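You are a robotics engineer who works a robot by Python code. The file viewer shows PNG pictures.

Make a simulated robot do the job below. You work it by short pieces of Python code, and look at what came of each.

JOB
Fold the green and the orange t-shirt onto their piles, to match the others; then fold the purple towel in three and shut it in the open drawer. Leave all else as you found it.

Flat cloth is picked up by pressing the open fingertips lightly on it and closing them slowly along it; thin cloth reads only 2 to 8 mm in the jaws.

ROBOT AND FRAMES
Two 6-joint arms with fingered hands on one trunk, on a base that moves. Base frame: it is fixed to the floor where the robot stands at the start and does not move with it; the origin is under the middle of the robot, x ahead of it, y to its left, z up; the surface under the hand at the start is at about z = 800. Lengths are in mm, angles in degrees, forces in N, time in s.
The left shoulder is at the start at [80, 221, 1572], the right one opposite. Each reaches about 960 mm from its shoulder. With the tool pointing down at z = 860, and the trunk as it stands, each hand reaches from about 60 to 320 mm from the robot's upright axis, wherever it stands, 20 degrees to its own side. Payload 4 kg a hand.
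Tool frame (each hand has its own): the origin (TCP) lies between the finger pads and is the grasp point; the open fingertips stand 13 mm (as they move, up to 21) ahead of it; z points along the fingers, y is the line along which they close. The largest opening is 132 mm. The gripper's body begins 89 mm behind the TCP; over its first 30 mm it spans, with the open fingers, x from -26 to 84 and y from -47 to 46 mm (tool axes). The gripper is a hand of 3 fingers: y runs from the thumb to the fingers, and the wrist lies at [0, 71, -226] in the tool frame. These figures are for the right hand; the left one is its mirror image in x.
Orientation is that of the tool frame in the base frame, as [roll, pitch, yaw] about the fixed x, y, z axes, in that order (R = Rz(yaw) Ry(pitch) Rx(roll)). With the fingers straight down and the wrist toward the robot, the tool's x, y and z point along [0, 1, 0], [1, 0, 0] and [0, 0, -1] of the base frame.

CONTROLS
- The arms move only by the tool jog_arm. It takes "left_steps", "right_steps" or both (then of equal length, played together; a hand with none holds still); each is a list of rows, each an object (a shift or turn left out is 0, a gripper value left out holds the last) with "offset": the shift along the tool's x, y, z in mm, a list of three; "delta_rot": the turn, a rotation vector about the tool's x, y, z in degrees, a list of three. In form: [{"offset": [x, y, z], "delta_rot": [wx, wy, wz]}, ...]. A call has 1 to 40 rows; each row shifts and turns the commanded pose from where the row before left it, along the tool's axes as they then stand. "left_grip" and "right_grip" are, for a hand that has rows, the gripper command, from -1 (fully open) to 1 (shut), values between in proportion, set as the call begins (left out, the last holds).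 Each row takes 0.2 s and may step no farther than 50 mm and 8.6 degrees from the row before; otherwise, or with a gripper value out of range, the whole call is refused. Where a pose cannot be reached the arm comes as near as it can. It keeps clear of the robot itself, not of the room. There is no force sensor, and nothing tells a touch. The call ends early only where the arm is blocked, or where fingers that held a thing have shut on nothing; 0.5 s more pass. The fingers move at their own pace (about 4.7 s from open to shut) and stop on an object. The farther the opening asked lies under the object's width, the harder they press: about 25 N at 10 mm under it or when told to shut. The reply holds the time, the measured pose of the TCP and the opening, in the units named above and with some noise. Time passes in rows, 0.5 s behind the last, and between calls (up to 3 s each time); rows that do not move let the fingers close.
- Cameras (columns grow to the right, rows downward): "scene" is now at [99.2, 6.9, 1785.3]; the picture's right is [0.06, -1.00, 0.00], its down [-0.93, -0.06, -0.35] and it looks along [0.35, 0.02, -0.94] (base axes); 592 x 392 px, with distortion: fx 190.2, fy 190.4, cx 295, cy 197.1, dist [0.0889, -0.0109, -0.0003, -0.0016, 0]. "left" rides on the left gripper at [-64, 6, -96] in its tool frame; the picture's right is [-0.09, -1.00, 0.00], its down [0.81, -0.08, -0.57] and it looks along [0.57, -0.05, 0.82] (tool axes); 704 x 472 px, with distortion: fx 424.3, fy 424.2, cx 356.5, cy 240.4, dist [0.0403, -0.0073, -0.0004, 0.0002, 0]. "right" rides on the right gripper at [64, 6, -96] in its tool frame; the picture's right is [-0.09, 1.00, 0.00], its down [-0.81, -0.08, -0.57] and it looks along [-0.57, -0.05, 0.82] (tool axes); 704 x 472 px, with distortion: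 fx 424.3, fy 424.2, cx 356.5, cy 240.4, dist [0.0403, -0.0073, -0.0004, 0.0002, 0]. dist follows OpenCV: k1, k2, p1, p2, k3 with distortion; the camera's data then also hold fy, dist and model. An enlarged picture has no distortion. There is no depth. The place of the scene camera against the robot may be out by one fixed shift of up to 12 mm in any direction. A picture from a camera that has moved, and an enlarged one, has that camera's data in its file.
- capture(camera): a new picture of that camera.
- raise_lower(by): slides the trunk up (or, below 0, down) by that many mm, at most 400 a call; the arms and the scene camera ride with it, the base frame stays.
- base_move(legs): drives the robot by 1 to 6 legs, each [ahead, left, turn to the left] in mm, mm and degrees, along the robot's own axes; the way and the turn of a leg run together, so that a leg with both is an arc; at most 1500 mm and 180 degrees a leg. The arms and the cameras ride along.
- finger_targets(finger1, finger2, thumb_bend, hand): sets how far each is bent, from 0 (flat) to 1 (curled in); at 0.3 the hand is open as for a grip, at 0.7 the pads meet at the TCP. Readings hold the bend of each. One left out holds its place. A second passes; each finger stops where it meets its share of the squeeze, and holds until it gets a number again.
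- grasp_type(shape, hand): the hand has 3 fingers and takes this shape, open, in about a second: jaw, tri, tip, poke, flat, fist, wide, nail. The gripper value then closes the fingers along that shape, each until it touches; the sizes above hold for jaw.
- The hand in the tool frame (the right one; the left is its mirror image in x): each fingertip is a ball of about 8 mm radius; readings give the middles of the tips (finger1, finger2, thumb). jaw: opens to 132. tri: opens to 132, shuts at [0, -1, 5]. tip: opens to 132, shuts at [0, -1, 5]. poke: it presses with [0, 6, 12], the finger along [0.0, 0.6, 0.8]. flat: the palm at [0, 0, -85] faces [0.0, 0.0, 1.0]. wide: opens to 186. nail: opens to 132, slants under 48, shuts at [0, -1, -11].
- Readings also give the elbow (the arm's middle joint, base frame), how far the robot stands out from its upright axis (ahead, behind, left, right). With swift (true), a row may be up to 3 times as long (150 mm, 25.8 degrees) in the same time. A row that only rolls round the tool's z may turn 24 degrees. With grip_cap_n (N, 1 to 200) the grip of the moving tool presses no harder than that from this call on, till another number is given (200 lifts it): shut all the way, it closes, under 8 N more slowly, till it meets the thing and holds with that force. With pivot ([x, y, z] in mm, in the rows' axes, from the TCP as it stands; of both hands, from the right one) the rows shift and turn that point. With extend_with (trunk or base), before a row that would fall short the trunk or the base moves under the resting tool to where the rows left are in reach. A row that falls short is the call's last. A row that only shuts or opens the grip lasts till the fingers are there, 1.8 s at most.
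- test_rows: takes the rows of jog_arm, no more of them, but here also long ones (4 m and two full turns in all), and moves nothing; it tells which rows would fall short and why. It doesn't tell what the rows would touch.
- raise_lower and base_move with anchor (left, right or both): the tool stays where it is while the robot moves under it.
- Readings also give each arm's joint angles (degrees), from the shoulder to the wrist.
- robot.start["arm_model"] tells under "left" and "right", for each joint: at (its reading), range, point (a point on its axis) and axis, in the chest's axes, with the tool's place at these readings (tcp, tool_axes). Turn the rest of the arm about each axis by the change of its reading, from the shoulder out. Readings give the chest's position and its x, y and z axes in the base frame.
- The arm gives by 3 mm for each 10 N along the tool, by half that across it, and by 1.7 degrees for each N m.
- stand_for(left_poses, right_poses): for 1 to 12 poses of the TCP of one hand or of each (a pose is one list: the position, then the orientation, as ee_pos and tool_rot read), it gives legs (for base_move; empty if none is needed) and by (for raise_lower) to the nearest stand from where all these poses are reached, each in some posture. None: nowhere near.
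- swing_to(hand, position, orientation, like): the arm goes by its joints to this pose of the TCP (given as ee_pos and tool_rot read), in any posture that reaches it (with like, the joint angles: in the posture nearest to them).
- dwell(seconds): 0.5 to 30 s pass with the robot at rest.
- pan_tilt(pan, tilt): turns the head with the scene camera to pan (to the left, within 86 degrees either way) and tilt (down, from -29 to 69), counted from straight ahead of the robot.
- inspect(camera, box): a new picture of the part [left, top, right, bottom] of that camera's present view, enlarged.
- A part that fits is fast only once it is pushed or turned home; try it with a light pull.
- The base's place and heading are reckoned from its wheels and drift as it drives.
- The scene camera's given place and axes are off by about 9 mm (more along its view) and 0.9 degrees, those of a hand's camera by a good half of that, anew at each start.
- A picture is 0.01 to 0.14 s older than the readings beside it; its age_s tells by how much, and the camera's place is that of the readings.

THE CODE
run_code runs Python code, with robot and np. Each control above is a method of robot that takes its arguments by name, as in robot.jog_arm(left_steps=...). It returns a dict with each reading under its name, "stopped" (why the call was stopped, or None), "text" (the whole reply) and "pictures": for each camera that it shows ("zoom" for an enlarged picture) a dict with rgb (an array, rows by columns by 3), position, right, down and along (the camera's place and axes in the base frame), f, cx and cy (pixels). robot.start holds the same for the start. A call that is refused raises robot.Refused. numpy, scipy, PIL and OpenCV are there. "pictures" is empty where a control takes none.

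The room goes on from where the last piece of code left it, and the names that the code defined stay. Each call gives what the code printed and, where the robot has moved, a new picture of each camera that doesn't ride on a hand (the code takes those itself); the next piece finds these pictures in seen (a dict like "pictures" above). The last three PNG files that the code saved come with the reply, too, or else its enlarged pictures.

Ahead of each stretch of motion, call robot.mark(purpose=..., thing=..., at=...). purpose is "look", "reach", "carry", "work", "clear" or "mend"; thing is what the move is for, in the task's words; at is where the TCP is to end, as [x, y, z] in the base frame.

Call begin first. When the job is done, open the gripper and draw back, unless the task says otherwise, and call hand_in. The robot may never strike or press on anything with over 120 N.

Request:
begin()

```text
The code runs in /workdir/runs/start0.
clock: 0.0
left_ee_pos: [414.2, 571.4, 922.9]
left_tool_rot: [-179.9, 0.1, 90.0]
left_width: 132.0
left_shape: jaw
left_bend: [0.3, 0.3, 0.3]
left_fingertips: [[-11.7, 73.6, 5.8], [12.1, 74.9, 4.9], [-0.6, -74.8, 4.2]]
left_joint angles: [41.0, 27.1, 0.0, 51.6, -26.4, -108.9, -42.8]
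left_elbow: [234.0, 355.0, 1255.0]
right_ee_pos: [560.4, 92.0, 1023.6]
right_tool_rot: [-179.9, 0.1, 90.0]
right_width: 132.0
right_shape: jaw
right_bend: [0.3, 0.3, 0.3]
right_fingertips: [[11.9, 73.9, 5.1], [-12.3, 74.4, 4.4], [0.0, -75.3, 4.5]]
right_joint angles: [-29.6, 46.3, 0.0, 35.0, 20.6, -115.8, 32.8]
right_elbow: [339.0, -74.0, 1341.0]
trunk travel left (down, up): [-825.0, 15.0]
robot x, y, heading: [0.2, -0.9, -0.1]
stands out: [700.0, 290.0, 630.0, 320.0]
chest position: [4.6, 2.8, 1571.9]
chest axes: [[1.0, 0.0, -0.0029], [0.0, 1.0, -0.0018], [0.0029, 0.0018, 1.0]]
head pan, tilt: [3.4, 69.2]
at 0 s; pictures: scene
```

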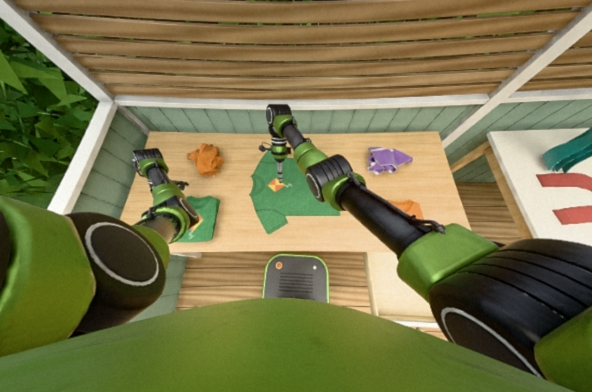

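```python
import numpy as np, cv2, json
from PIL import Image
s=robot.start
print({k:v for k,v in s.items() if k not in('pictures','text')})
def save(p,n):
    Image.fromarray(p['rgb']).save(n)
r=robot.inspect(camera='scene',box=[110,100,480,345]); save(r['pictures']['zoom'],'a.png')
print({k:v for k,v in r['pictures']['zoom'].items() if k!='rgb'}, r['pictures']['zoom']['rgb'].shape)
r=robot.capture(camera='left'); save(r['pictures']['left'],'b.png')
print({k:v for k,v in r['pictures']['left'].items() if k!='rgb'})
r=robot.capture(camera='right'); save(r['pictures']['right'],'c.png')
print(r['text'])
```

```text
{'stopped': None, 'clock': 0.0, 'left_ee_pos': [414.2, 571.4, 922.9], 'left_tool_rot': [-179.9, 0.1, 90.0], 'left_width': 132.0, 'left_shape': 'jaw', 'left_bend': [0.3, 0.3, 0.3], 'left_fingertips': [[-11.7, 73.6, 5.8], [12.1, 74.9, 4.9], [-0.6, -74.8, 4.2]], 'left_joint angles': [41.0, 27.1, 0.0, 51.6, -26.4, -108.9, -42.8], 'left_elbow': [234.0, 355.0, 1255.0], 'right_ee_pos': [560.4, 92.0, 1023.6], 'right_tool_rot': [-179.9, 0.1, 90.0], 'right_width': 132.0, 'right_shape': 'jaw', 'right_bend': [0.3, 0.3, 0.3], 'right_fingertips': [[11.9, 73.9, 5.1], [-12.3, 74.4, 4.4], [0.0, -75.3, 4.5]], 'right_joint angles': [-29.6, 46.3, 0.0, 35.0, 20.6, -115.8, 32.8], 'right_elbow': [339.0, -74.0, 1341.0], 'trunk travel left (down, up)': [-825.0, 15.0], 'robot x, y, heading': [0.2, -0.9, -0.1], 'stands out': [700.0, 290.0, 630.0, 320.0], 'chest position': [4.6, 2.8, 1571.9], 'chest axes': [[1.0, 0.0, -0.0029], [0.0, 1.0, -0.0018], [0.0029, 0.0018, 1.0]], 'head pan, tilt': [3.4, 69.2], 'arm_model': {'left': {'at': [40.99, 27.05, 0.0, 51.63, -26.36, -108.94, -42.81], 'range': [[-107.0, 107.0], [-66.0, 124.0], [0.0, 0.0], [2.0, 147.0], [-164.0, 164.0], [-115.0, 115.0], [-172.0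, 172.0]], 'point': [[75.1, 217.8, 104.4], [75.4, 218.0, 0.8], [114.3, 251.7, -99.3], [230.6, 352.6, -315.3], [306.1, 418.2, -373.6], [478.4, 567.9, -418.5], [433.7, 567.9, -472.3]], 'axis': [[-0.0029, -0.0018, 1.0], [0.6559, -0.7548, 0.0006], [0.0, 0.0, 0.0], [0.6559, -0.7548, 0.0006], [-0.7407, -0.6435, 0.193], [0.5232, -0.7327, -0.4352], [0.639, -0.0005, 0.7692]], 'slides': [False, False, False, False, False, False, False], 'tcp': [408.8, 568.1, -644.4], 'tool_axes': [[-0.0006, 1.0, 0.0012], [1.0, 0.0006, 0.0049], [0.0049, 0.0012, -1.0]]}, 'right': {'at': [-29.58, 46.33, 0.0, 34.96, 20.63, -115.78, 32.82], 'range': [[-107.0, 107.0], [-66.0, 124.0], [0.0, 0.0], [2.0, 147.0], [-164.0, 164.0], [-115.0, 115.0], [-172.0, 172.0]], 'point': [[75.1, -223.8, 103.6], [75.4, -223.7, 0.0], [146.4, -183.4, -77.4], [334.8, -76.4, -230.5], [424.0, -25.8, -284.2], [624.0, 87.8, -318.7], [579.3, 87.9, -372.5]], 'axis': [[0.0029, 0.0018, -1.0], [0.4936, -0.8697, -0.0001], [0.0, 0.0, 0.0], [0.4936, -0.8697, -0.0001], [0.8601, 0.4882, -0.1481], [0.4166, -0.8396, -0.3486], [-0.6392, 0.0021, -0.769]], 'slides': [False, False, False, False, False, False, False], 'tcp': [554.4, 88.3, -544.6], 'tool_axes': [[0.0003, 1.0, 0.0024], [1.0, -0.0004, 0.0046], [0.0046, 0.0024, -1.0]]}}}
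{'position': array([  99.2,    6.9, 1785.3]), 'right': array([ 0.0587, -0.9983,  0.0016]), 'down': array([-0.9344, -0.0555, -0.352 ]), 'along': array([ 0.3515,  0.0191, -0.936 ]), 'f': 316.0, 'cx': 294.9, 'cy': 157.6, 'age_s': 0.026} (393, 592, 3)
{'position': array([ 420.1,  506.6, 1018.9]), 'right': array([-9.956e-01, -9.340e-02,  8.000e-04]), 'down': array([-0.0759,  0.8152,  0.5742]), 'along': array([-0.0543,  0.5717, -0.8187]), 'f': 424.3, 'cx': 356.5, 'cy': 240.4, 'fy': 424.2, 'dist': array([ 0.0403, -0.0073, -0.0004,  0.0002,  0.    ]), 'model': 'radial', 'age_s': 0.044}
taken
at 0 s; pictures: a.png, b.png, c.png
```

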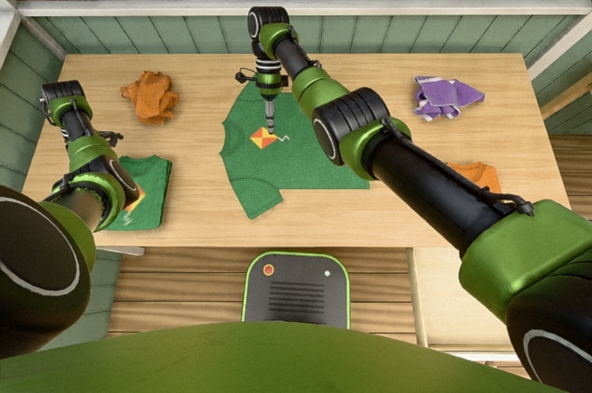

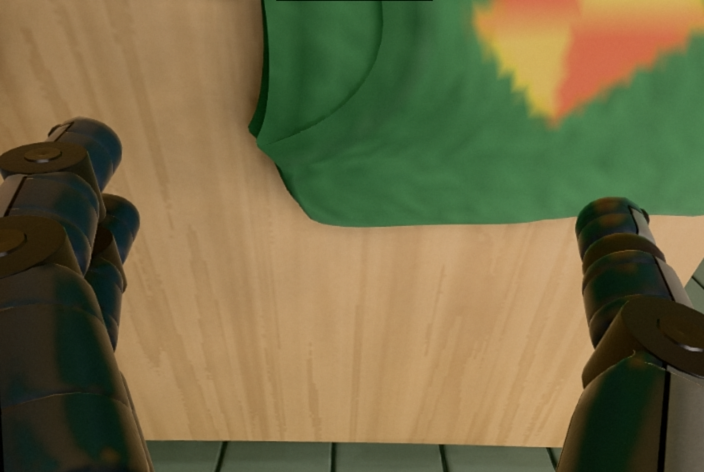

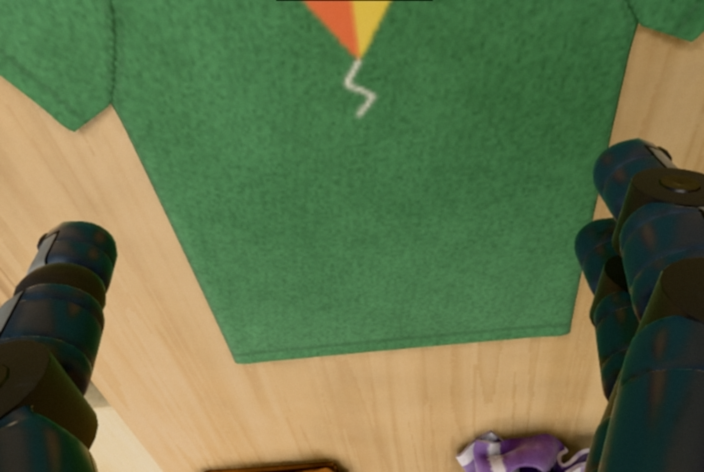

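```python
def zoom(box,n,cam='scene'):
    r=robot.inspect(camera=cam,box=box); p=r['pictures']['zoom']; save(p,n); return p
Z1=zoom([150,180,250,250],'a.png')
Z2=zoom([160,125,260,195],'b.png')
Z3=zoom([345,130,465,240],'c.png')
```

```text
at 0 s; pictures: a.png, b.png, c.png
```

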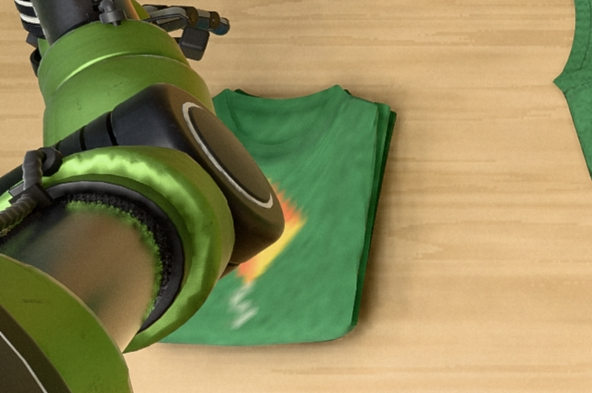

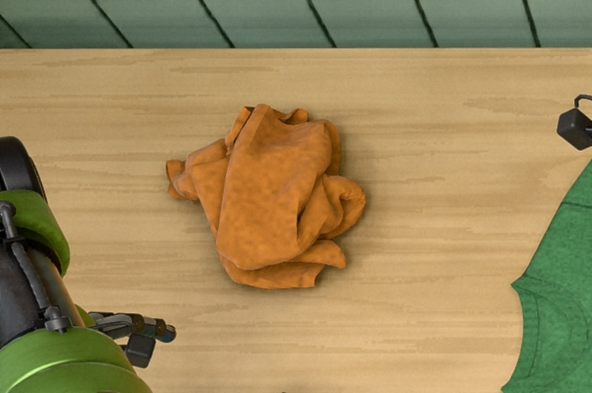

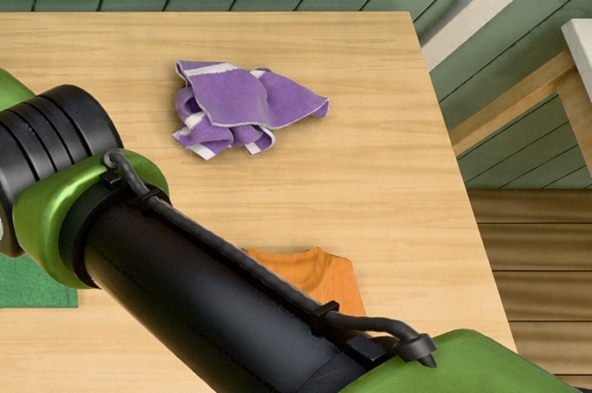

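```python
Z4=zoom([230,135,370,245],'a.png')
Z5=zoom([340,220,500,350],'b.png')
Z6=zoom([0,0,592,392],'c.png')
```

```text
at 0 s; pictures: a.png, b.png, c.png
```

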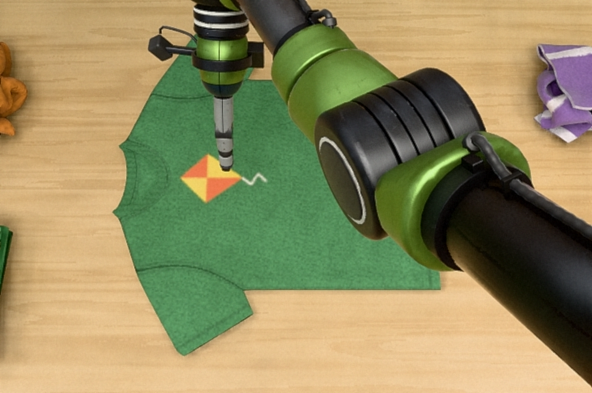

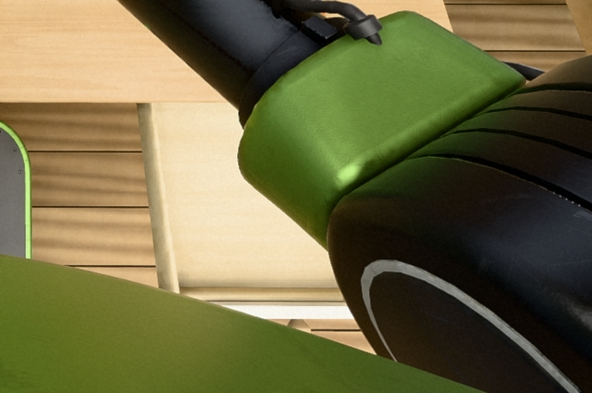

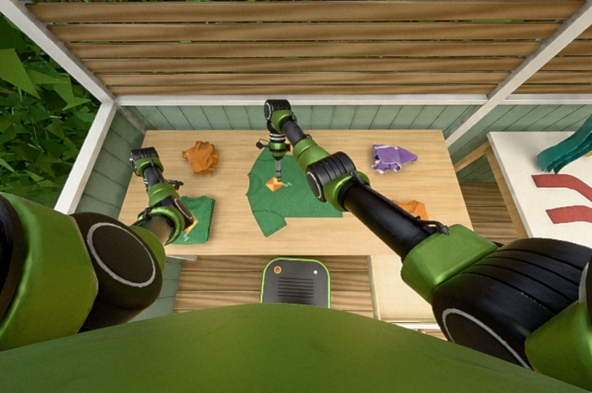

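```python
from scipy.spatial.transform import Rotation as Rot
def ray(p,u,v):
    f=p['f']; fy=p.get('fy',f)
    if p.get('dist') is not None:
        K=np.array([[f,0,p['cx']],[0,fy,p['cy']],[0,0,1.]])
        x,y=cv2.undistortPoints(np.array([[[u,v]]],float),K,np.array(p['dist'],float))[0,0]
    else:
        x,y=(u-p['cx'])/f,(v-p['cy'])/fy
    d=np.array(p['right'])*x+np.array(p['down'])*y+np.array(p['along'])
    return np.array(p['position'],float),d/np.linalg.norm(d)
def hit(p,u,v,z=800):
    o,d=ray(p,u,v); return o+d*(z-o[2])/d[2]
def proj(p,P):
    P=np.asarray(P,float); Q=P-np.array(p['position'])
    x=Q@np.array(p['right']);y=Q@np.array(p['down']);z=Q@np.array(p['along'])
    x=x/z;y=y/z
    if p.get('dist') is not None:
        k1,k2,p1,p2,k3=p['dist']; r2=x*x+y*y; g=1+k1*r2+k2*r2*r2+k3*r2**3
        x,y=x*g+2*p1*x*y+p2*(r2+2*x*x), y*g+p1*(r2+2*y*y)+2*p2*x*y
        bad=(r2>6)
        x=np.where(bad,1e4,x)
    x=np.where(z<=0,1e4,x)
    return np.stack([x*p['f']+p['cx'],y*p.get('fy',p['f'])+p['cy']],-1)
def tri(*obs):
    A=np.zeros((3,3));b=np.zeros(3);rs=[]
    for p,u,v in obs:
        o,d=ray(p,u,v);M=np.eye(3)-np.outer(d,d);A+=M;b+=M@o;rs.append((o,M))
    X=np.linalg.solve(A,b); return X.round(1),[round(float(np.linalg.norm(M@(X-o))),1) for o,M in rs]
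def ortho(ps,xr,yr,z=800,s=1.0,name=None,grid=50):
    if not isinstance(ps,list): ps=[ps]
    xs=np.arange(xr[1],xr[0],-1/s); ys=np.arange(yr[1],yr[0],-1/s)
    X,Y=np.meshgrid(xs,ys,indexing='ij'); P=np.stack([X,Y,np.full_like(X,z)],-1)
    out=np.zeros(X.shape+(3,),np.uint8)
    for p in ps:
        uv=proj(p,P).astype(np.float32); h,w=p['rgb'].shape[:2]
        m=(uv[...,0]>=0)&(uv[...,0]<w-1)&(uv[...,1]>=0)&(uv[...,1]<h-1)
        im=cv2.remap(np.ascontiguousarray(p['rgb']),uv[...,0],uv[...,1],cv2.INTER_CUBIC)
        out[m]=im[m]
    raw=out.copy()
    if grid:
        ov=out.copy()
        for x in range(int(np.ceil(xr[0]/grid))*grid,int(xr[1]),grid):
            r_=int(round((xr[1]-x)*s)); cv2.line(ov,(0,r_),(out.shape[1],r_),(255,255,255),1)
        for y in range(int(np.ceil(yr[0]/grid))*grid,int(yr[1]),grid):
            c=int(round((yr[1]-y)*s)); cv2.line(ov,(c,0),(c,out.shape[0]),(255,255,255),1)
        out=cv2.addWeighted(ov,0.3,out,0.7,0)
        for x in range(int(np.ceil(xr[0]/grid))*grid,int(xr[1]),grid):
            r_=int(round((xr[1]-x)*s)); cv2.putText(out,str(x),(2,r_+4),0,0.4,(0,0,255),1,cv2.LINE_AA)
        for y in range(int(np.ceil(yr[0]/grid))*grid,int(yr[1]),grid):
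            c=int(round((yr[1]-y)*s)); cv2.putText(out,str(y),(c-14,12),0,0.4,(0,0,255),1,cv2.LINE_AA)
    if name: Image.fromarray(out).save(name)
    return raw
def tiles(xr,yr,z=800,n=(2,2),cam='scene'):
    base=robot.capture(camera=cam)['pictures'][cam]; ps=[base]
    xs=np.linspace(xr[0],xr[1],n[0]+1); ys=np.linspace(yr[0],yr[1],n[1]+1)
    h,w=base['rgb'].shape[:2]
    for i in range(n[0]):
        for j in range(n[1]):
            C=np.array([[xs[a],ys[b],z] for a in(i,i+1) for b in (j,j+1)])
            uv=proj(base,C); lo=uv.min(0)-3; hi=uv.max(0)+3
            box=[int(max(0,lo[0])),int(max(0,lo[1])),int(min(w,hi[0])),int(min(h,hi[1]))]
            if box[2]-box[0]<8 or box[3]-box[1]<8: continue
            ps.append(robot.inspect(camera=cam,box=box)['pictures']['zoom'])
    return ps
L0=robot.capture(camera='left')['pictures']['left'];R0=robot.capture(camera='right')['pictures']['right']
T0=tiles((-200,950),(-1000,1000),n=(3,4))
ortho(T0,(-200,950),(-1000,1000),s=0.75,name='a.png',grid=100)
ortho(R0,(200,900),(-400,400),s=1.2,name='b.png')
ortho(L0,(200,900),(300,1000),z=830,s=1.2,name='c.png')
print(tri((Z4,440,289),(R0,236,362)), tri((Z4,252,314),(R0,75,130)), tri((Z4,245,290),(R0,114,104)), tri((Z4,241,179),(R0,358,59)))
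```

```text
(array([ 383.9, -225.6,  793.1]), [7.1, 7.1]) (array([327. ,  53.8, 784.7]), [3.7, 3.7]) (array([363.9,  68.6, 779.2]), [2.3, 2.3]) (array([555.9,  86.4, 766.1]), [7.0, 7.0])
at 0 s; pictures: a.png, b.png, c.png
```

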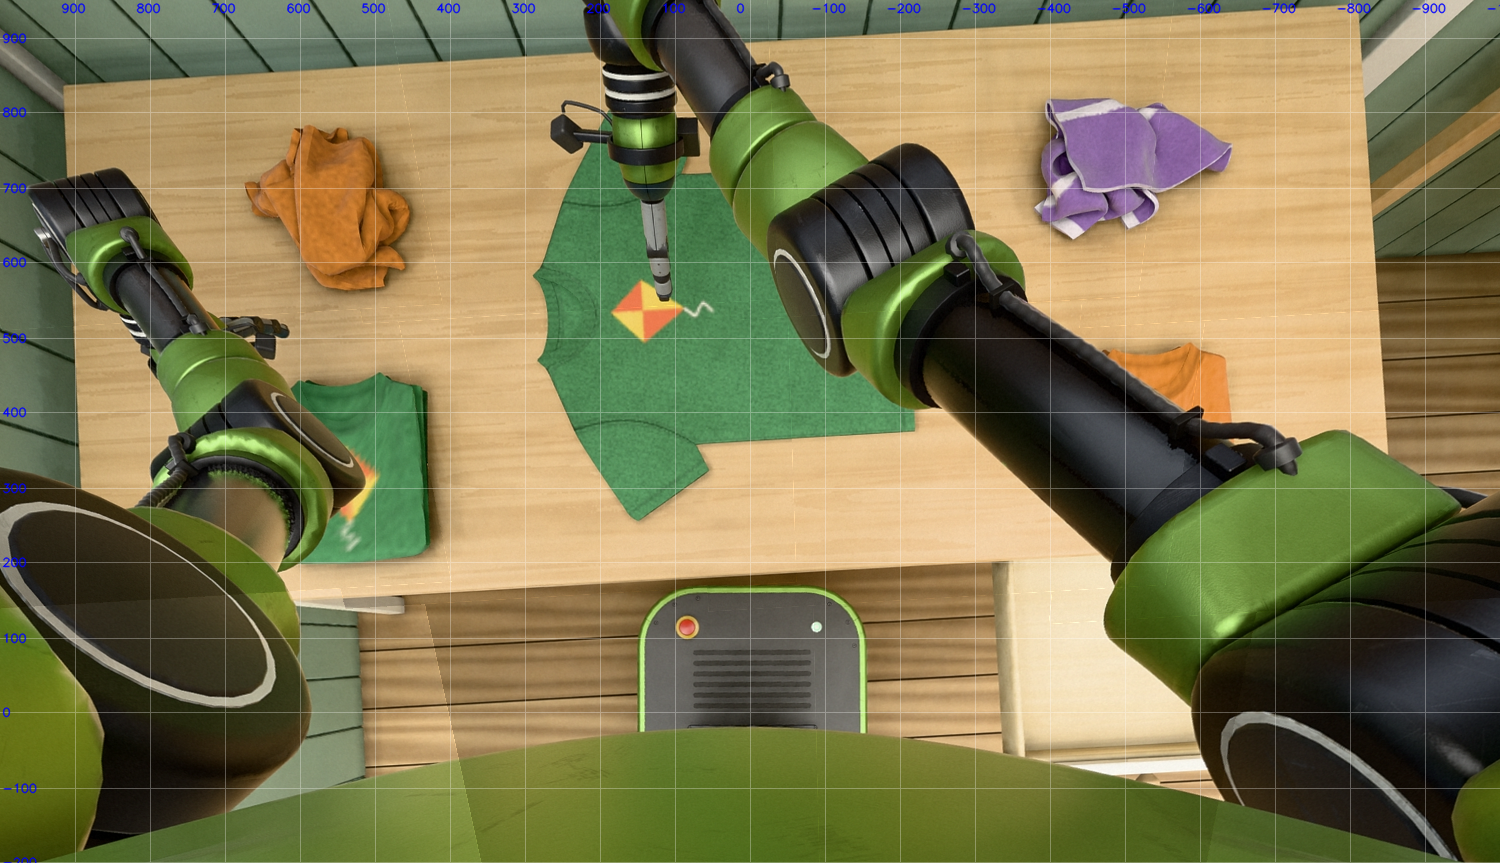

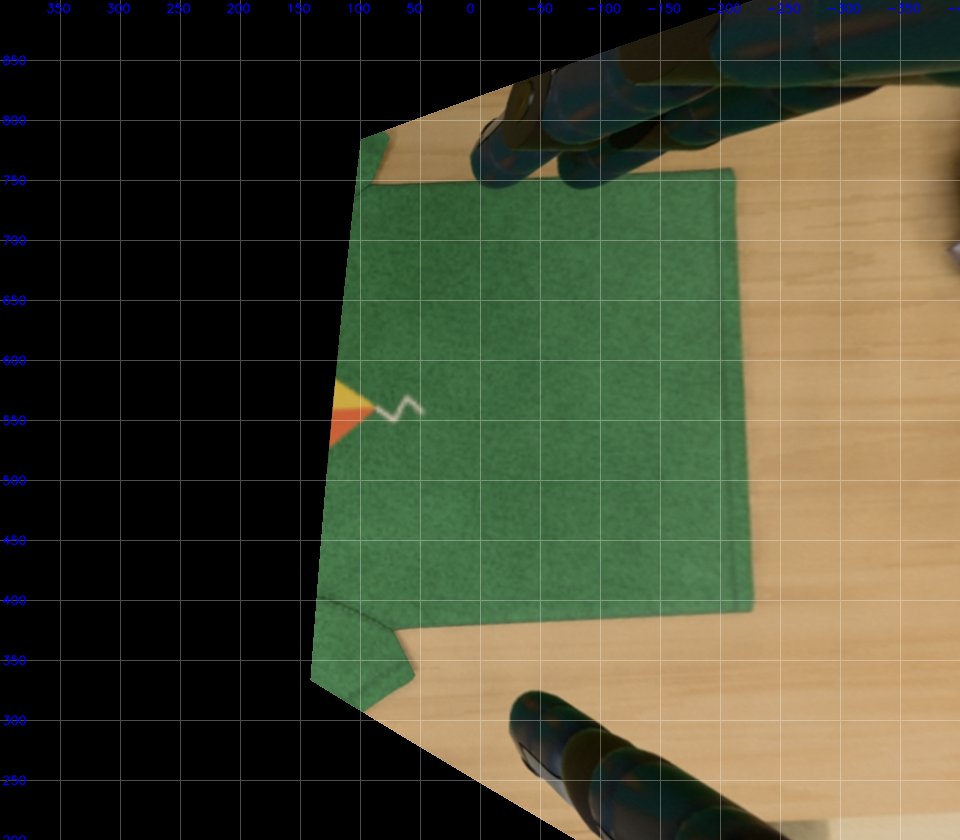

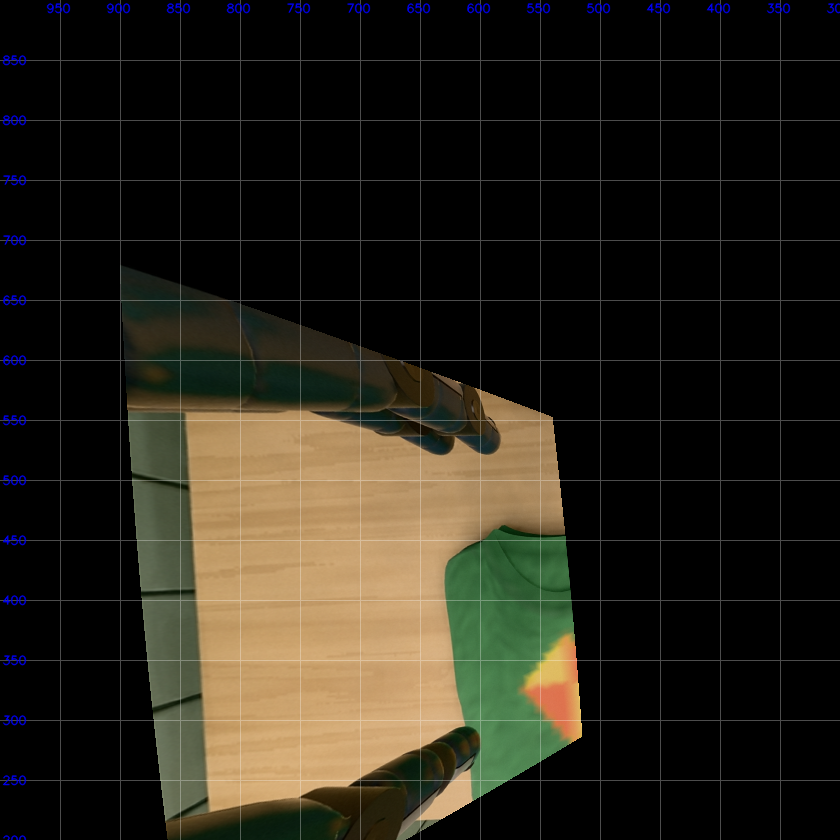

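```python
import time
from scipy.optimize import least_squares
AM=robot.start['arm_model']
IDX=[0,1,3,4,5,6]
def fk(side,q):
    m=AM[side]; R=np.eye(3); t=np.zeros(3); pts=[]
    for i in range(7):
        p=np.array(m['point'][i]); pts.append(R@p+t)
        if i==2: continue
        a=np.array(m['axis'][i]); a=a/np.linalg.norm(a)
        Ri=Rot.from_rotvec(a*np.radians(q[i]-m['at'][i])).as_matrix()
        t=R@(p-Ri@p)+t; R=R@Ri
    return R@np.array(m['tcp'])+t, R@np.array(m['tool_axes']).T, pts
def rpy2R(r): return Rot.from_euler('xyz',r,degrees=True).as_matrix()
def R2rpy(R): return Rot.from_matrix(R).as_euler('xyz',degrees=True)
def ik(side,P,R,chest,q0=None,n=1,CR=np.eye(3)):
    m=AM[side]; lo=np.array(m['range'])[IDX,0]; hi=np.array(m['range'])[IDX,1]
    Pc=CR.T@(np.array(P,float)-np.array(chest,float)); Rc=CR.T@R
    def full(x):
        q=np.zeros(7); q[IDX]=x; return q
    def f(x):
        p,r,_=fk(side,full(x)); return np.r_[p-Pc,200*Rot.from_matrix(r@Rc.T).as_rotvec()]
    out=[]; rng=np.random.default_rng(0)
    for k in range(n):
        x0=np.clip(np.array(q0)[IDX],lo+.01,hi-.01) if (k==0 and q0 is not None) else rng.uniform(lo,hi)*0.8+0.1*(lo+hi)
        s_=least_squares(f,x0,bounds=(lo,hi),max_nfev=60)
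        e=np.linalg.norm(s_.fun)
        if n==1: return full(s_.x),e
        if e<1 and not any(np.abs(full(s_.x)-o).max()<2 for o in out): out.append(full(s_.x))
    return out
def Rt(az,tilt=0,taz=None):
    # tool y (thumb->fingers) points to azimuth az; fingers lean by tilt toward azimuth taz
    a=np.radians(az); y=np.array([np.cos(a),np.sin(a),0]); z=np.array([0,0,-1.]); R=np.stack([np.cross(y,z),y,z],1)
    if tilt:
        b=np.radians(az if taz is None else taz); d=np.array([np.cos(b),np.sin(b),0])
        R=Rot.from_rotvec(np.cross(z,d)*np.radians(tilt)).as_matrix()@R
    return R
print(R2rpy(Rt(0)),R2rpy(Rt(180)))
t0=time.time()
for cz in (1450,1350):
  for az in (0,45,90,135,180,-135,-90,-45):
    for P in ([660,240,815],[380,240,815]):
        print(cz,az,P,[q[IDX].round().astype(int).tolist() for q in ik('left',P,Rt(az),[4.6,2.8,cz],n=6)])
print(time.time()-t0)
```

```text
[180.   0.  90.] [180.   0. -90.]
1450 0 [660, 240, 815] []
1450 0 [380, 240, 815] []
1450 45 [660, 240, 815] []
1450 45 [380, 240, 815] []
1450 90 [660, 240, 815] [[9, 43, 26, -140, 79, -111], [9, 43, 26, 40, -79, 69]]
1450 90 [380, 240, 815] [[17, -10, 101, -141, 101, -102], [17, -10, 101, 39, -101, 78]]
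1450 135 [660, 240, 815] [[7, 27, 54, -144, 59, -65], [7, 27, 54, 36, -59, 115]]
1450 135 [380, 240, 815] [[15, -19, 108, -144, 71, -67]]
1450 180 [660, 240, 815] []
1450 180 [380, 240, 815] []
1450 -135 [660, 240, 815] [[-3, 26, 55, 145, 57, 61], [-3, 26, 55, -35, -57, -119]]
1450 -135 [380, 240, 815] [[-7, -20, 108, 146, 66, 60], [-7, -20, 108, -34, -66, -120]]
1450 -90 [660, 240, 815] [[-5, 40, 30, 139, 78, 107], [-5, 40, 30, -41, -78, -73]]
1450 -90 [380, 240, 815] [[-10, -12, 102, 141, 97, 97], [-10, -12, 102, -39, -97, -83]]
1450 -45 [660, 240, 815] []
1450 -45 [380, 240, 815] []
1350 0 [660, 240, 815] [[2, 59, 12, -1, -111, -2]]
1350 0 [380, 240, 815] []
1350 45 [660, 240, 815] [[6, 47, 36, 26, -114, 43]]
1350 45 [380, 240, 815] []
1350 90 [660, 240, 815] [[9, 34, 58, -140, 98, -95], [9, 34, 58, 40, -98, 85]]
1350 90 [380, 240, 815] [[17, -10, 117, -138, 114, -91], [17, -10, 117, 42, -114, 89]]
1350 135 [660, 240, 815] [[7, 24, 74, -148, 74, -54], [7, 24, 74, 32, -74, 126]]
1350 135 [380, 240, 815] [[15, -18, 124, 34, -85, 123], [15, -18, 124, -146, 85, -57]]
1350 180 [660, 240, 815] []
1350 180 [380, 240, 815] []
1350 -135 [660, 240, 815] [[-3, 24, 75, 150, 73, 51], [-3, 24, 75, -30, -73, -129]]
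1350 -135 [380, 240, 815] [[-7, -19, 125, 149, 80, 51], [-7, -19, 125, -31, -80, -129]]
1350 -90 [660, 240, 815] [[-5, 33, 60, 140, 96, 92], [-5, 33, 60, -40, -96, -88]]
1350 -90 [380, 240, 815] [[-10, -11, 118, 138, 109, 86], [-10, -11, 118, -42, -109, -94]]
1350 -45 [660, 240, 815] [[-3, 46, 38, 152, 113, 134], [-3, 46, 38, -28, -113, -46]]
1350 -45 [380, 240, 815] []
3.5521762371063232
at 0 s; pictures: none, as the robot has not moved
```

```python
from scipy.interpolate import PchipInterpolator
ST=dict(robot.start)
def upd(r):
    global ST
    for k,v in r.items():
        if k not in('pictures','text'): ST[k]=v
    return r
def par2R(az,tx=0,ty=0):
    t=np.hypot(tx,ty); return Rt(az,t,np.degrees(np.arctan2(ty,tx)))
def R2par(R,az0=0):
    z=R[:,2]; t=np.degrees(np.arccos(np.clip(-z[2],-1,1))); b=np.arctan2(z[1],z[0])
    tx,ty=t*np.cos(b),t*np.sin(b)
    R0=par2R(0,tx,ty); M=R0.T@R; az=-np.degrees(np.arctan2(M[1,0],M[0,0]))
    az=az+360*round((az0-az)/360); return np.array([az,tx,ty])
AZ={'left':0.,'right':0.}
def meas(side):
    return np.r_[ST[side+'_ee_pos'],R2par(rpy2R(ST[side+'_tool_rot']),AZ[side])]
CMD={s_:meas(s_) for s_ in AZ}
def full6(w,prev):
    w=list(w); return np.array([ (w[i] if i<len(w) and w[i] is not None else prev[i]) for i in range(6)],float)
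def plan(L=None,R=None,v=40,w=8,ramp=2.0,start=None):
    W={}
    for side,wp in(('left',L),('right',R)):
        if wp is None: continue
        cur=(start or CMD)[side].copy(); a=[cur]
        for p in wp: a.append(full6(p,a[-1]))
        W[side]=np.array(a)
    n=max(len(a) for a in W.values()); assert all(len(a)==n for a in W.values())
    seg=np.max([np.maximum(np.linalg.norm(np.diff(a[:,:3],axis=0),axis=1)/v,np.linalg.norm(np.diff(a[:,3:],axis=0),axis=1)/w) for a in W.values()],0)+1e-4
    t=np.r_[0,np.cumsum(seg)]; td=np.linspace(0,t[-1],600)
    F={s_:PchipInterpolator(t,a) for s_,a in W.items()}
    D={s_:F[s_](td) for s_ in W}
    c=np.max([np.maximum(np.linalg.norm(np.diff(a[:,:3],axis=0),axis=1)/v,np.linalg.norm(np.diff(a[:,3:],axis=0),axis=1)/w) for a in D.values()],0)+1e-9
    C=np.r_[0,np.cumsum(c)]; N=max(1,int(np.ceil(C[-1])))
    while True:
        k=np.arange(N)+0.5; sp=np.minimum(1,np.minimum(k,N-k)/ramp) if ramp else np.ones(N)
        if sp.sum()>=C[-1]-1e-6: break
        N+=1
    u=np.r_[0,np.cumsum(sp)]/sp.sum()*C[-1]; tt=np.interp(u,C,td)
    return {s_:F[s_](tt) for s_ in W}
def rows(a):
    out=[]
    for p,q in zip(a[:-1],a[1:]):
        Rp=par2R(*p[3:]);Rq=par2R(*q[3:])
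        out.append({'offset':(Rp.T@(q[:3]-p[:3])).round(3).tolist(),'delta_rot':np.degrees(Rot.from_matrix(Rp.T@Rq).as_rotvec()).round(4).tolist()})
    return out
def chest(): return np.array(ST['chest position']),np.array(ST['chest axes']).T
def check(pl,dz=0,q0=None,dxy=(0,0),verbose=True,every=1):
    c,CR=chest(); c=c+[dxy[0],dxy[1],dz]; res={}
    for side,a in pl.items():
        q=np.array((q0 or {}).get(side,ST[side+'_joint angles'])); Q=[];E=[]
        for p in a[::every]:
            q,e=ik(side,p[:3],par2R(*p[3:]),c,q0=q,CR=CR); Q.append(q);E.append(e)
        Q=np.array(Q); res[side]=Q[-1]
        if verbose: print(side,'n',len(a)-1,'maxerr %.1f at %d'%(max(E),int(np.argmax(E))),'min',Q.min(0)[IDX].round(),'max',Q.max(0)[IDX].round(),'end',Q[-1][IDX].round(),'maxstep',np.abs(np.diff(Q,axis=0)).max().round() if len(Q)>1 else 0)
    return res
def G(wd): return float(np.clip(1-2*wd/132,-1,1))
def status():
    for s_ in('left','right'):
        print(s_,'pose',meas(s_).round(1).tolist(),'d',(meas(s_)-CMD[s_]).round(1).tolist(),'w',ST[s_+'_width'],'bend',ST[s_+'_bend'],'q',np.array(ST[s_+'_joint angles'])[IDX].round().tolist())
    print('t',ST['clock'],'chest',ST['chest position'],'base',ST['robot x, y, heading'])
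def run(pl,lw=None,rw=None,quiet=False,**kw):
    N=len(next(iter(pl.values())))-1; i=0
    while i<N:
        j=min(N,i+40); a=dict(kw)
        for side,p in pl.items():
            a[side+'_steps']=rows(p[i:j+1]); g=lw if side=='left' else rw
            if g is not None: a[side+'_grip']=G(g)
        r=upd(robot.jog_arm(**a))
        for side,p in pl.items(): CMD[side]=p[j].copy(); AZ[side]=p[j][3]
        if r['stopped']:
            print('STOPPED',r['stopped']); print(r['text'])
            for side in pl: CMD[side]=meas(side); AZ[side]=CMD[side][3]
            break
        i=j
    if not quiet: status()
    return r
def go(L=None,R=None,v=40,w=8,lw=None,rw=None,ramp=2.0,quiet=False,**kw):
    return run(plan(L,R,v,w,ramp),lw,rw,quiet,**kw)
def test(pl):
    r=robot.test_rows(**{s_+'_steps':rows(p[:41]) for s_,p in pl.items()}); print(r['text'])
def sync():
    for s_ in AZ: CMD[s_]=meas(s_); AZ[s_]=CMD[s_][3]
LOG=[]
def cap(cam,name=None):
    p=robot.capture(camera=cam)['pictures'][cam]; p=dict(p); p['cam']=cam; p['st']={k:ST[k] for k in ST if k!='arm_model'}; LOG.append(p)
    if name: save(p,name)
    return p
print(CMD)
pl=plan([[520,420,1040,90,0,0],[650,245,1090,163,0,0]],[[600,-60,1060,-90,0,0],[668,-200,1090,-163,0,0]])
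q=check(pl); test(pl)
st={s_:a[-1].copy() for s_,a in pl.items()}
for s_ in st: st[s_][2]-=190
p2=plan([[650,245,815],[660,245,1050],[730,245,1240],[540,245,1020,163,10],[370,245,820,163,20]],[[668,-200,815],[678,-200,1050],[748,-200,1240],[558,-200,1020,-163,10],[388,-200,820,-163,20]],start=st)
check(p2,dz=-190,q0=q)
```

```text
{'left': array([ 4.14200000e+02,  5.71400000e+02,  9.22900000e+02, -8.72665069e-05,
       -1.00000051e-01, -9.99998985e-02]), 'right': array([ 5.60400000e+02,  9.20000000e+01,  1.02360000e+03, -8.72665069e-05,
       -1.00000051e-01, -9.99998985e-02])}
left n 23 maxerr 62.2 at 10 min [   5.   18.   14.  -26. -115.  -42.] max [ 41.  51.  91.  42. -72. 158.] end [  5.  21.  89.  15. -72. 158.] maxstep 54.0
right n 23 maxerr 2.1 at 3 min [ -30.   21.   31.   12. -115.   32.] max [ -0.  48.  87.  41. -70. 163.] end [ -0.  23.  85.  12. -70. 163.] maxstep 7.0
left hand would fall short: row 3, 4, 5, 6, 7, 8, 9, 10, 11, 12, 13, 14, 15, 16, 17, 18, 19, 20, 21, 22, 23 (row 3: joint 5 at its end (1 is at the shoulder); short by 13.0 mm and 5.0 degrees; another posture of the arm reaches the last pose; with extend_with the robot looks for a place from which the rows are in reach)
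right hand would fall short: row 2 (row 2: joint 5 at its end (1 is at the shoulder); short by 6.0 mm and 3.0 degrees; another posture of the arm reaches the last pose; with extend_with the robot looks for a place from which the rows are in reach)
left fingertips at the last pose, as now bent (base frame): [[581.0, 277.0, 1087.0], [574.0, 254.0, 1087.0], [720.0, 222.0, 1088.0]]
right fingertips at the last pose, as now bent (base frame): [[599.0, -235.0, 1086.0], [592.0, -212.0, 1086.0], [738.0, -180.0, 1087.0]]
left n 29 maxerr 0.0 at 10 min [   4.  -35.   78.   14. -104.  124.] max [ 17.  58. 131.  40. -41. 167.] end [ 17. -35. 124.  40. -41. 124.] maxstep 8.0
right n 29 maxerr 0.0 at 10 min [  -0.  -33.   74.   11. -101.  150.] max [ -0.  60. 129.  20. -33. 169.] end [ -0. -33. 123.  20. -33. 150.] maxstep 9.0
at 0 s; pictures: scene
```

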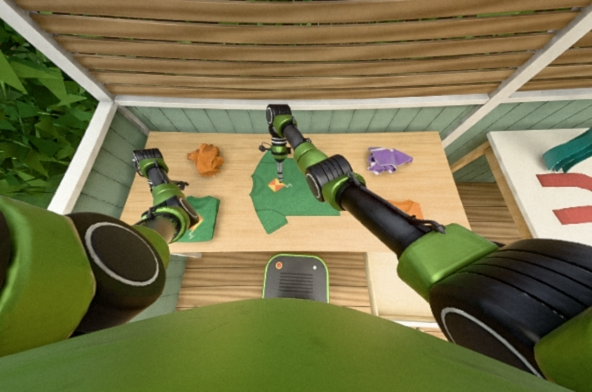

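```python
pl=plan([[480,480,975,50,22,0],[570,350,1050,110,15,0],[650,245,1090,160,0,0]],[[585,10,1040,-50,20,0],[630,-110,1070,-110,12,0],[668,-200,1090,-158,0,0]])
q=check(pl); test(pl)
```

```text
left n 24 maxerr 5.5 at 8 min [   5.   12.   49.  -26. -115.  -42.] max [ 43.  28.  95.  46. -73. 155.] end [  5.  21.  88.  17. -73. 155.] maxstep 10.0
right n 24 maxerr 1.3 at 2 min [ -30.   16.   31.   15. -115.   32.] max [  1.  48.  90.  37. -71. 157.] end [  1.  24.  85.  15. -71. 157.] maxstep 11.0
left hand would fall short: row 6, 7, 8, 9, 10, 11, 12, 13, 14 (row 6: joint 5 at its end (1 is at the shoulder); short by 10.0 mm and 4.0 degrees; another posture of the arm reaches the last pose; with extend_with the robot looks for a place from which the rows are in reach)
right hand would fall short: row 2 (row 2: joint 5 at its end (1 is at the shoulder); short by 8.0 mm and 6.0 degrees; another posture of the arm reaches the last pose; with extend_with the robot looks for a place from which the rows are in reach)
left fingertips at the last pose, as now bent (base frame): [[583.0, 281.0, 1086.0], [575.0, 258.0, 1086.0], [719.0, 218.0, 1088.0]]
right fingertips at the last pose, as now bent (base frame): [[602.0, -240.0, 1086.0], [593.0, -218.0, 1086.0], [736.0, -173.0, 1087.0]]
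at 0 s; pictures: scene
```

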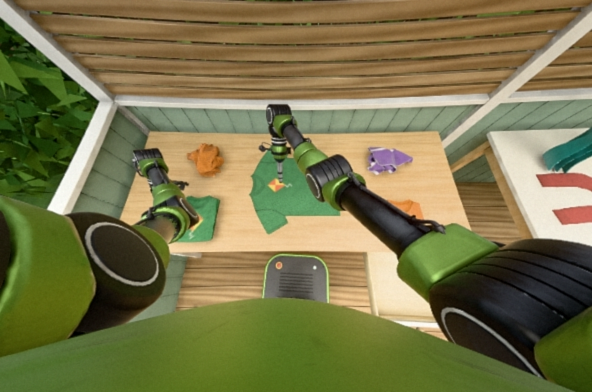

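```python
pl=plan([[450,540,945,25,20,0],[510,450,990,65,30,0],[590,330,1055,120,15,0],[650,245,1090,160,0,0]],[[568,70,1025,-15,18,0],[595,0,1040,-60,25,0],[635,-115,1070,-115,12,0],[668,-200,1090,-158,0,0]])
q=check(pl)
r=robot.test_rows(**{s_+'_steps':rows(p) for s_,p in pl.items()}); print(r['text'])
if 'fall short' not in r['text'] or 'no row' in r['text'].lower():
    robot.mark(purpose='reach',thing='green t-shirt',at=[650,245,815])
    r=run(pl,lw=48,rw=48); print(r['text'])
    L1=cap('left','a.png');R1=cap('right','b.png')
```

```text
left n 25 maxerr 0.0 at 18 min [   5.   10.   49.  -26. -112.  -42.] max [ 45.  28.  94.  48. -73. 155.] end [  5.  21.  88.  17. -73. 155.] maxstep 10.0
right n 25 maxerr 1.4 at 2 min [ -30.   14.   31.   15. -115.   32.] max [  1.  48.  91.  36. -71. 157.] end [  1.  24.  85.  15. -71. 157.] maxstep 11.0
right hand would fall short: row 2 (row 2: joint 5 at its end (1 is at the shoulder); short by 3.0 mm and 4.0 degrees; another posture of the arm reaches the last pose; with extend_with the robot looks for a place from which the rows are in reach)
left fingertips at the last pose, as now bent (base frame): [[583.0, 281.0, 1087.0], [575.0, 258.0, 1087.0], [719.0, 219.0, 1088.0]]
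right fingertips at the last pose, as now bent (base frame): [[602.0, -241.0, 1086.0], [593.0, -218.0, 1086.0], [736.0, -174.0, 1087.0]]
at 0 s; pictures: scene
```

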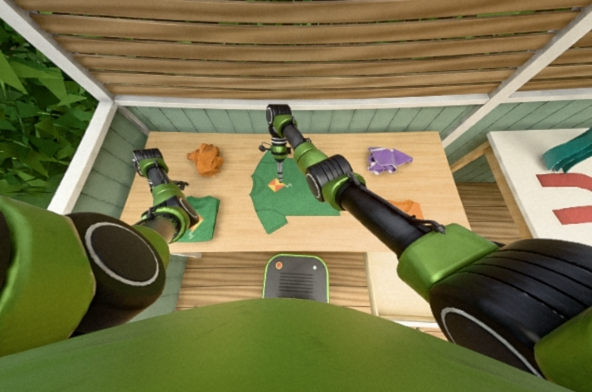

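```python
pl=plan([[450,540,945,25,20,0],[510,450,990,65,30,0],[590,330,1055,120,15,0],[650,245,1090,160,0,0]],[[620,75,1025,-15,15,0],[650,0,1040,-60,22,0],[662,-115,1070,-115,12,0],[668,-200,1090,-158,0,0]])
q=check(pl)
r=robot.test_rows(**{s_+'_steps':rows(p) for s_,p in pl.items()}); print(r['text'])
if 'would fall short' not in r['text']:
    robot.mark(purpose='reach',thing='green t-shirt',at=[650,245,815])
    r=run(pl,lw=48,rw=48); print(r['text'])
    L1=cap('left','a.png');R1=cap('right','b.png')
```

```text
left n 25 maxerr 0.0 at 17 min [   5.   10.   49.  -26. -112.  -42.] max [ 45.  28.  94.  48. -73. 155.] end [  5.  21.  88.  17. -73. 155.] maxstep 10.0
right n 25 maxerr 0.0 at 20 min [ -30.   21.   31.   15. -114.   32.] max [  1.  48.  86.  37. -70. 157.] end [  1.  24.  85.  15. -71. 157.] maxstep 8.0
every row is in reach
left fingertips at the last pose, as now bent (base frame): [[583.0, 281.0, 1087.0], [575.0, 258.0, 1087.0], [719.0, 219.0, 1088.0]]
right fingertips at the last pose, as now bent (base frame): [[602.0, -240.0, 1086.0], [593.0, -218.0, 1086.0], [735.0, -174.0, 1087.0]]
left pose [648.9, 244.2, 1091.7, 160.0, 0.0, 0.1] d [-1.1, -0.8, 1.7, 0.0, 0.0, 0.1] w 47.5 bend [0.56, 0.56, 0.55] q [5.0, 20.0, 90.0, 17.0, -74.0, 155.0]
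right pose [666.0, -201.9, 1090.7, -158.1, -0.1, 0.2] d [-2.0, -1.9, 0.7, -0.1, -0.1, 0.2] w 47.5 bend [0.56, 0.56, 0.56] q [1.0, 23.0, 86.0, 15.0, -72.0, 157.0]
t 6.4 chest [4.7, 0.1, 1571.9] base [0.2, -0.9, -0.1]
clock: 6.4
left_ee_pos: [648.9, 244.2, 1091.7]
left_tool_rot: [-180.0, 0.1, -110.0]
left_width: 47.5
left_shape: jaw
left_bend: [0.56, 0.56, 0.55]
left_fingertips: [[-11.9, 31.3, 5.3], [12.3, 32.1, 5.5], [-0.5, -32.8, 4.8]]
left_joint angles: [5.4, 20.5, 0.0, 90.1, 16.6, -73.9, 155.3]
left_elbow: [246.0, 237.0, 1234.0]
right_ee_pos: [666.0, -201.9, 1090.7]
right_tool_rot: [-180.0, 0.2, -68.1]
right_width: 47.5
right_shape: jaw
right_bend: [0.56, 0.56, 0.56]
right_fingertips: [[12.9, 32.3, 5.2], [-11.4, 31.5, 4.9], [0.3, -32.7, 3.8]]
right_joint angles: [0.9, 23.0, 0.0, 86.2, 15.4, -71.9, 157.4]
right_elbow: [261.0, -224.0, 1242.0]
left joints allow a turn about the tool's z of: [80.0, -10.0]
right joints allow a turn about the tool's z of: [10.0, -90.0]
trunk travel left (down, up): [-825.0, 15.0]
robot x, y, heading: [0.2, -0.9, -0.1]
stands out: [740.0, 290.0, 330.0, 290.0]
chest position: [4.7, 0.1, 1571.9]
chest axes: [[1.0, 0.0, -0.003], [0.0, 1.0, -0.0001], [0.003, 0.0001, 1.0]]
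head pan, tilt: [3.4, 69.2]
at 6 s; pictures: scene, a.png, b.png
```

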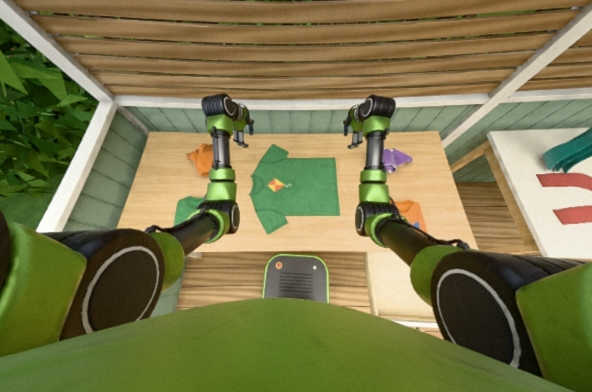

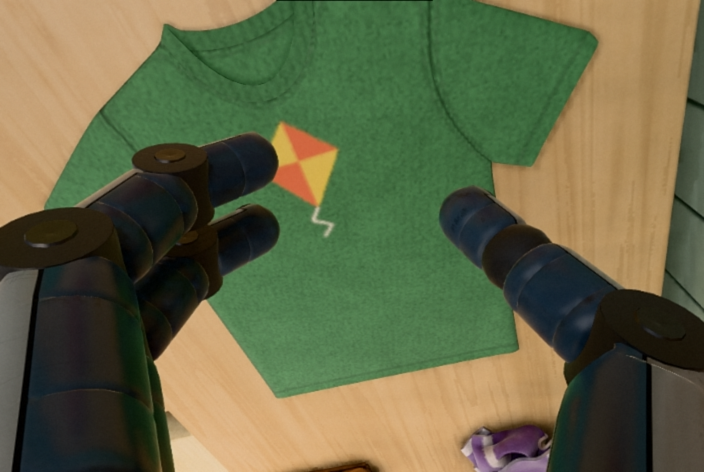

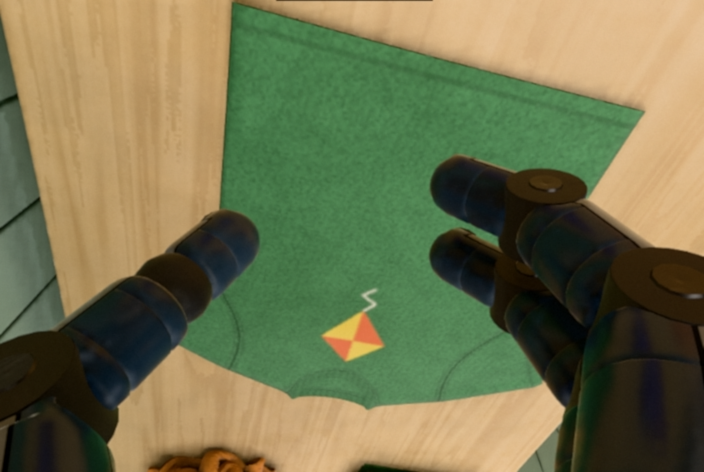

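```python
Z7=zoom([235,135,355,240],'a.png')
p=zoom([140,0,340,130],'b.png','left')
T1=tiles((200,900),(-300,350),n=(2,2))
ortho(T1,(200,900),(-300,350),s=1.3,name='c.png')
print(tri((L1,278,397),(R1,644,111),(R0,236,362)), tri((L1,519,350),(R1,233,3),(R0,569,333)), tri((L1,317,206),(R1,365,312),(R0,358,59)), tri((L1,165,24),(R1,368,408)))
```

```text
(array([ 401. , -212.9,  801.6]), [9.9, 1.7, 8.5]) (array([ 761.6, -195.9,  802.2]), [7.2, 3.7, 9.2]) (array([564.9,  94.3, 806. ]), [5.4, 2.7, 7.0]) (array([502. , 289.4, 805.9]), [0.6, 0.6])
at 6 s; pictures: a.png, b.png, c.png
```

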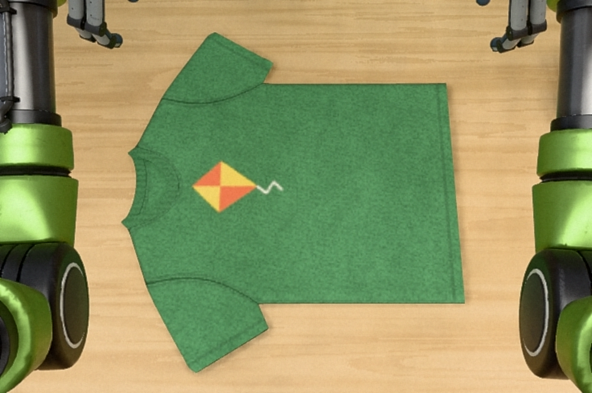

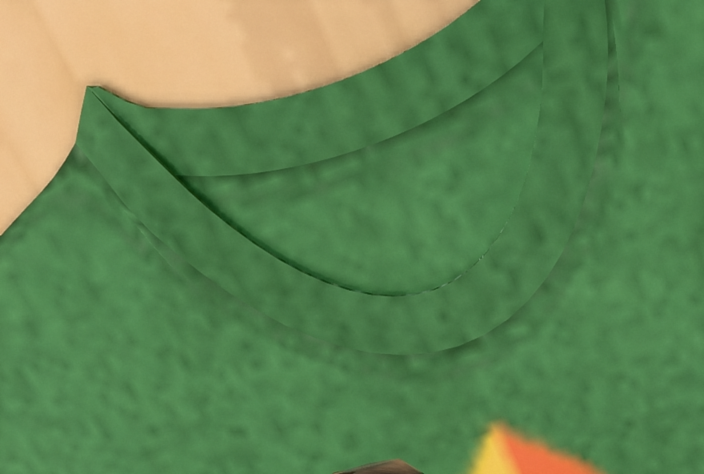

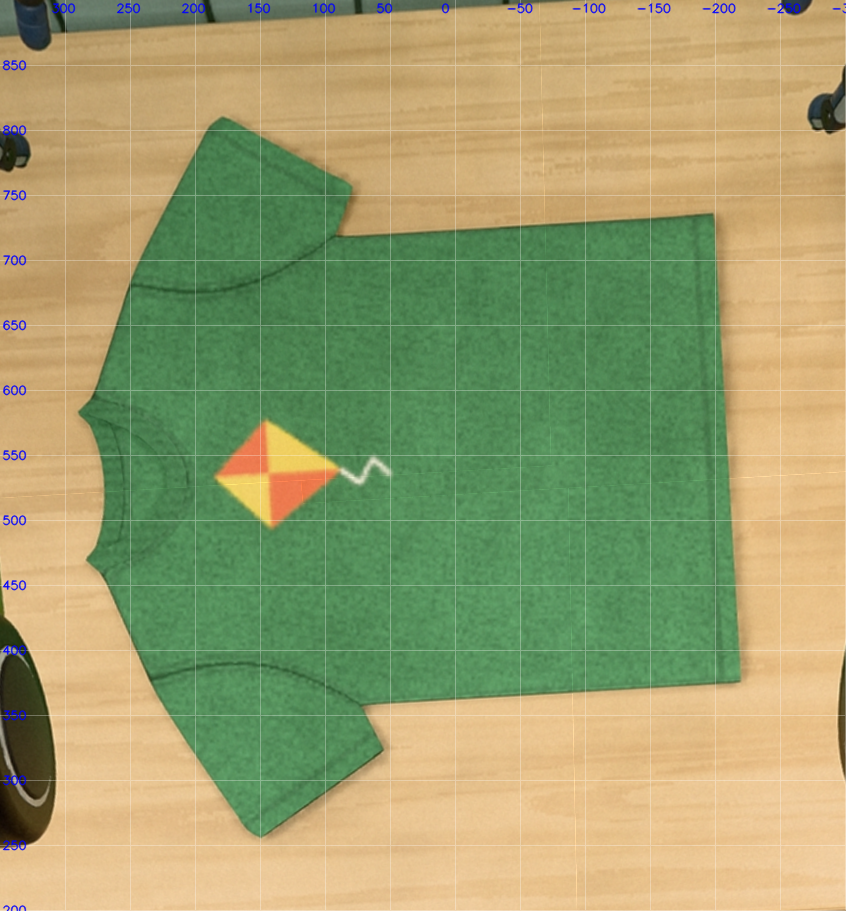

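```python
S1=cap('scene'); Z7['cam']='scene'
r=upd(robot.raise_lower(by=-190)); 
for s_ in CMD: CMD[s_][2]-=190
status()
L2=cap('left','a.png');R2=cap('right','b.png')
Z8=zoom([220,115,370,250],'c.png')
```

```text
left pose [649.0, 244.5, 902.5, 160.0, 0.0, 0.1] d [-1.0, -0.5, 2.5, 0.0, 0.0, 0.1] w 47.5 bend [0.56, 0.56, 0.55] q [5.0, 21.0, 90.0, 17.0, -74.0, 155.0]
right pose [666.4, -201.3, 901.4, -158.1, -0.1, 0.2] d [-1.6, -1.3, 1.4, -0.1, -0.1, 0.2] w 47.5 bend [0.56, 0.56, 0.56] q [1.0, 23.0, 86.0, 15.0, -72.0, 158.0]
t 9.1 chest [4.7, 0.2, 1381.4] base [0.2, -0.9, -0.1]
at 9 s; pictures: scene, a.png, b.png, c.png
```

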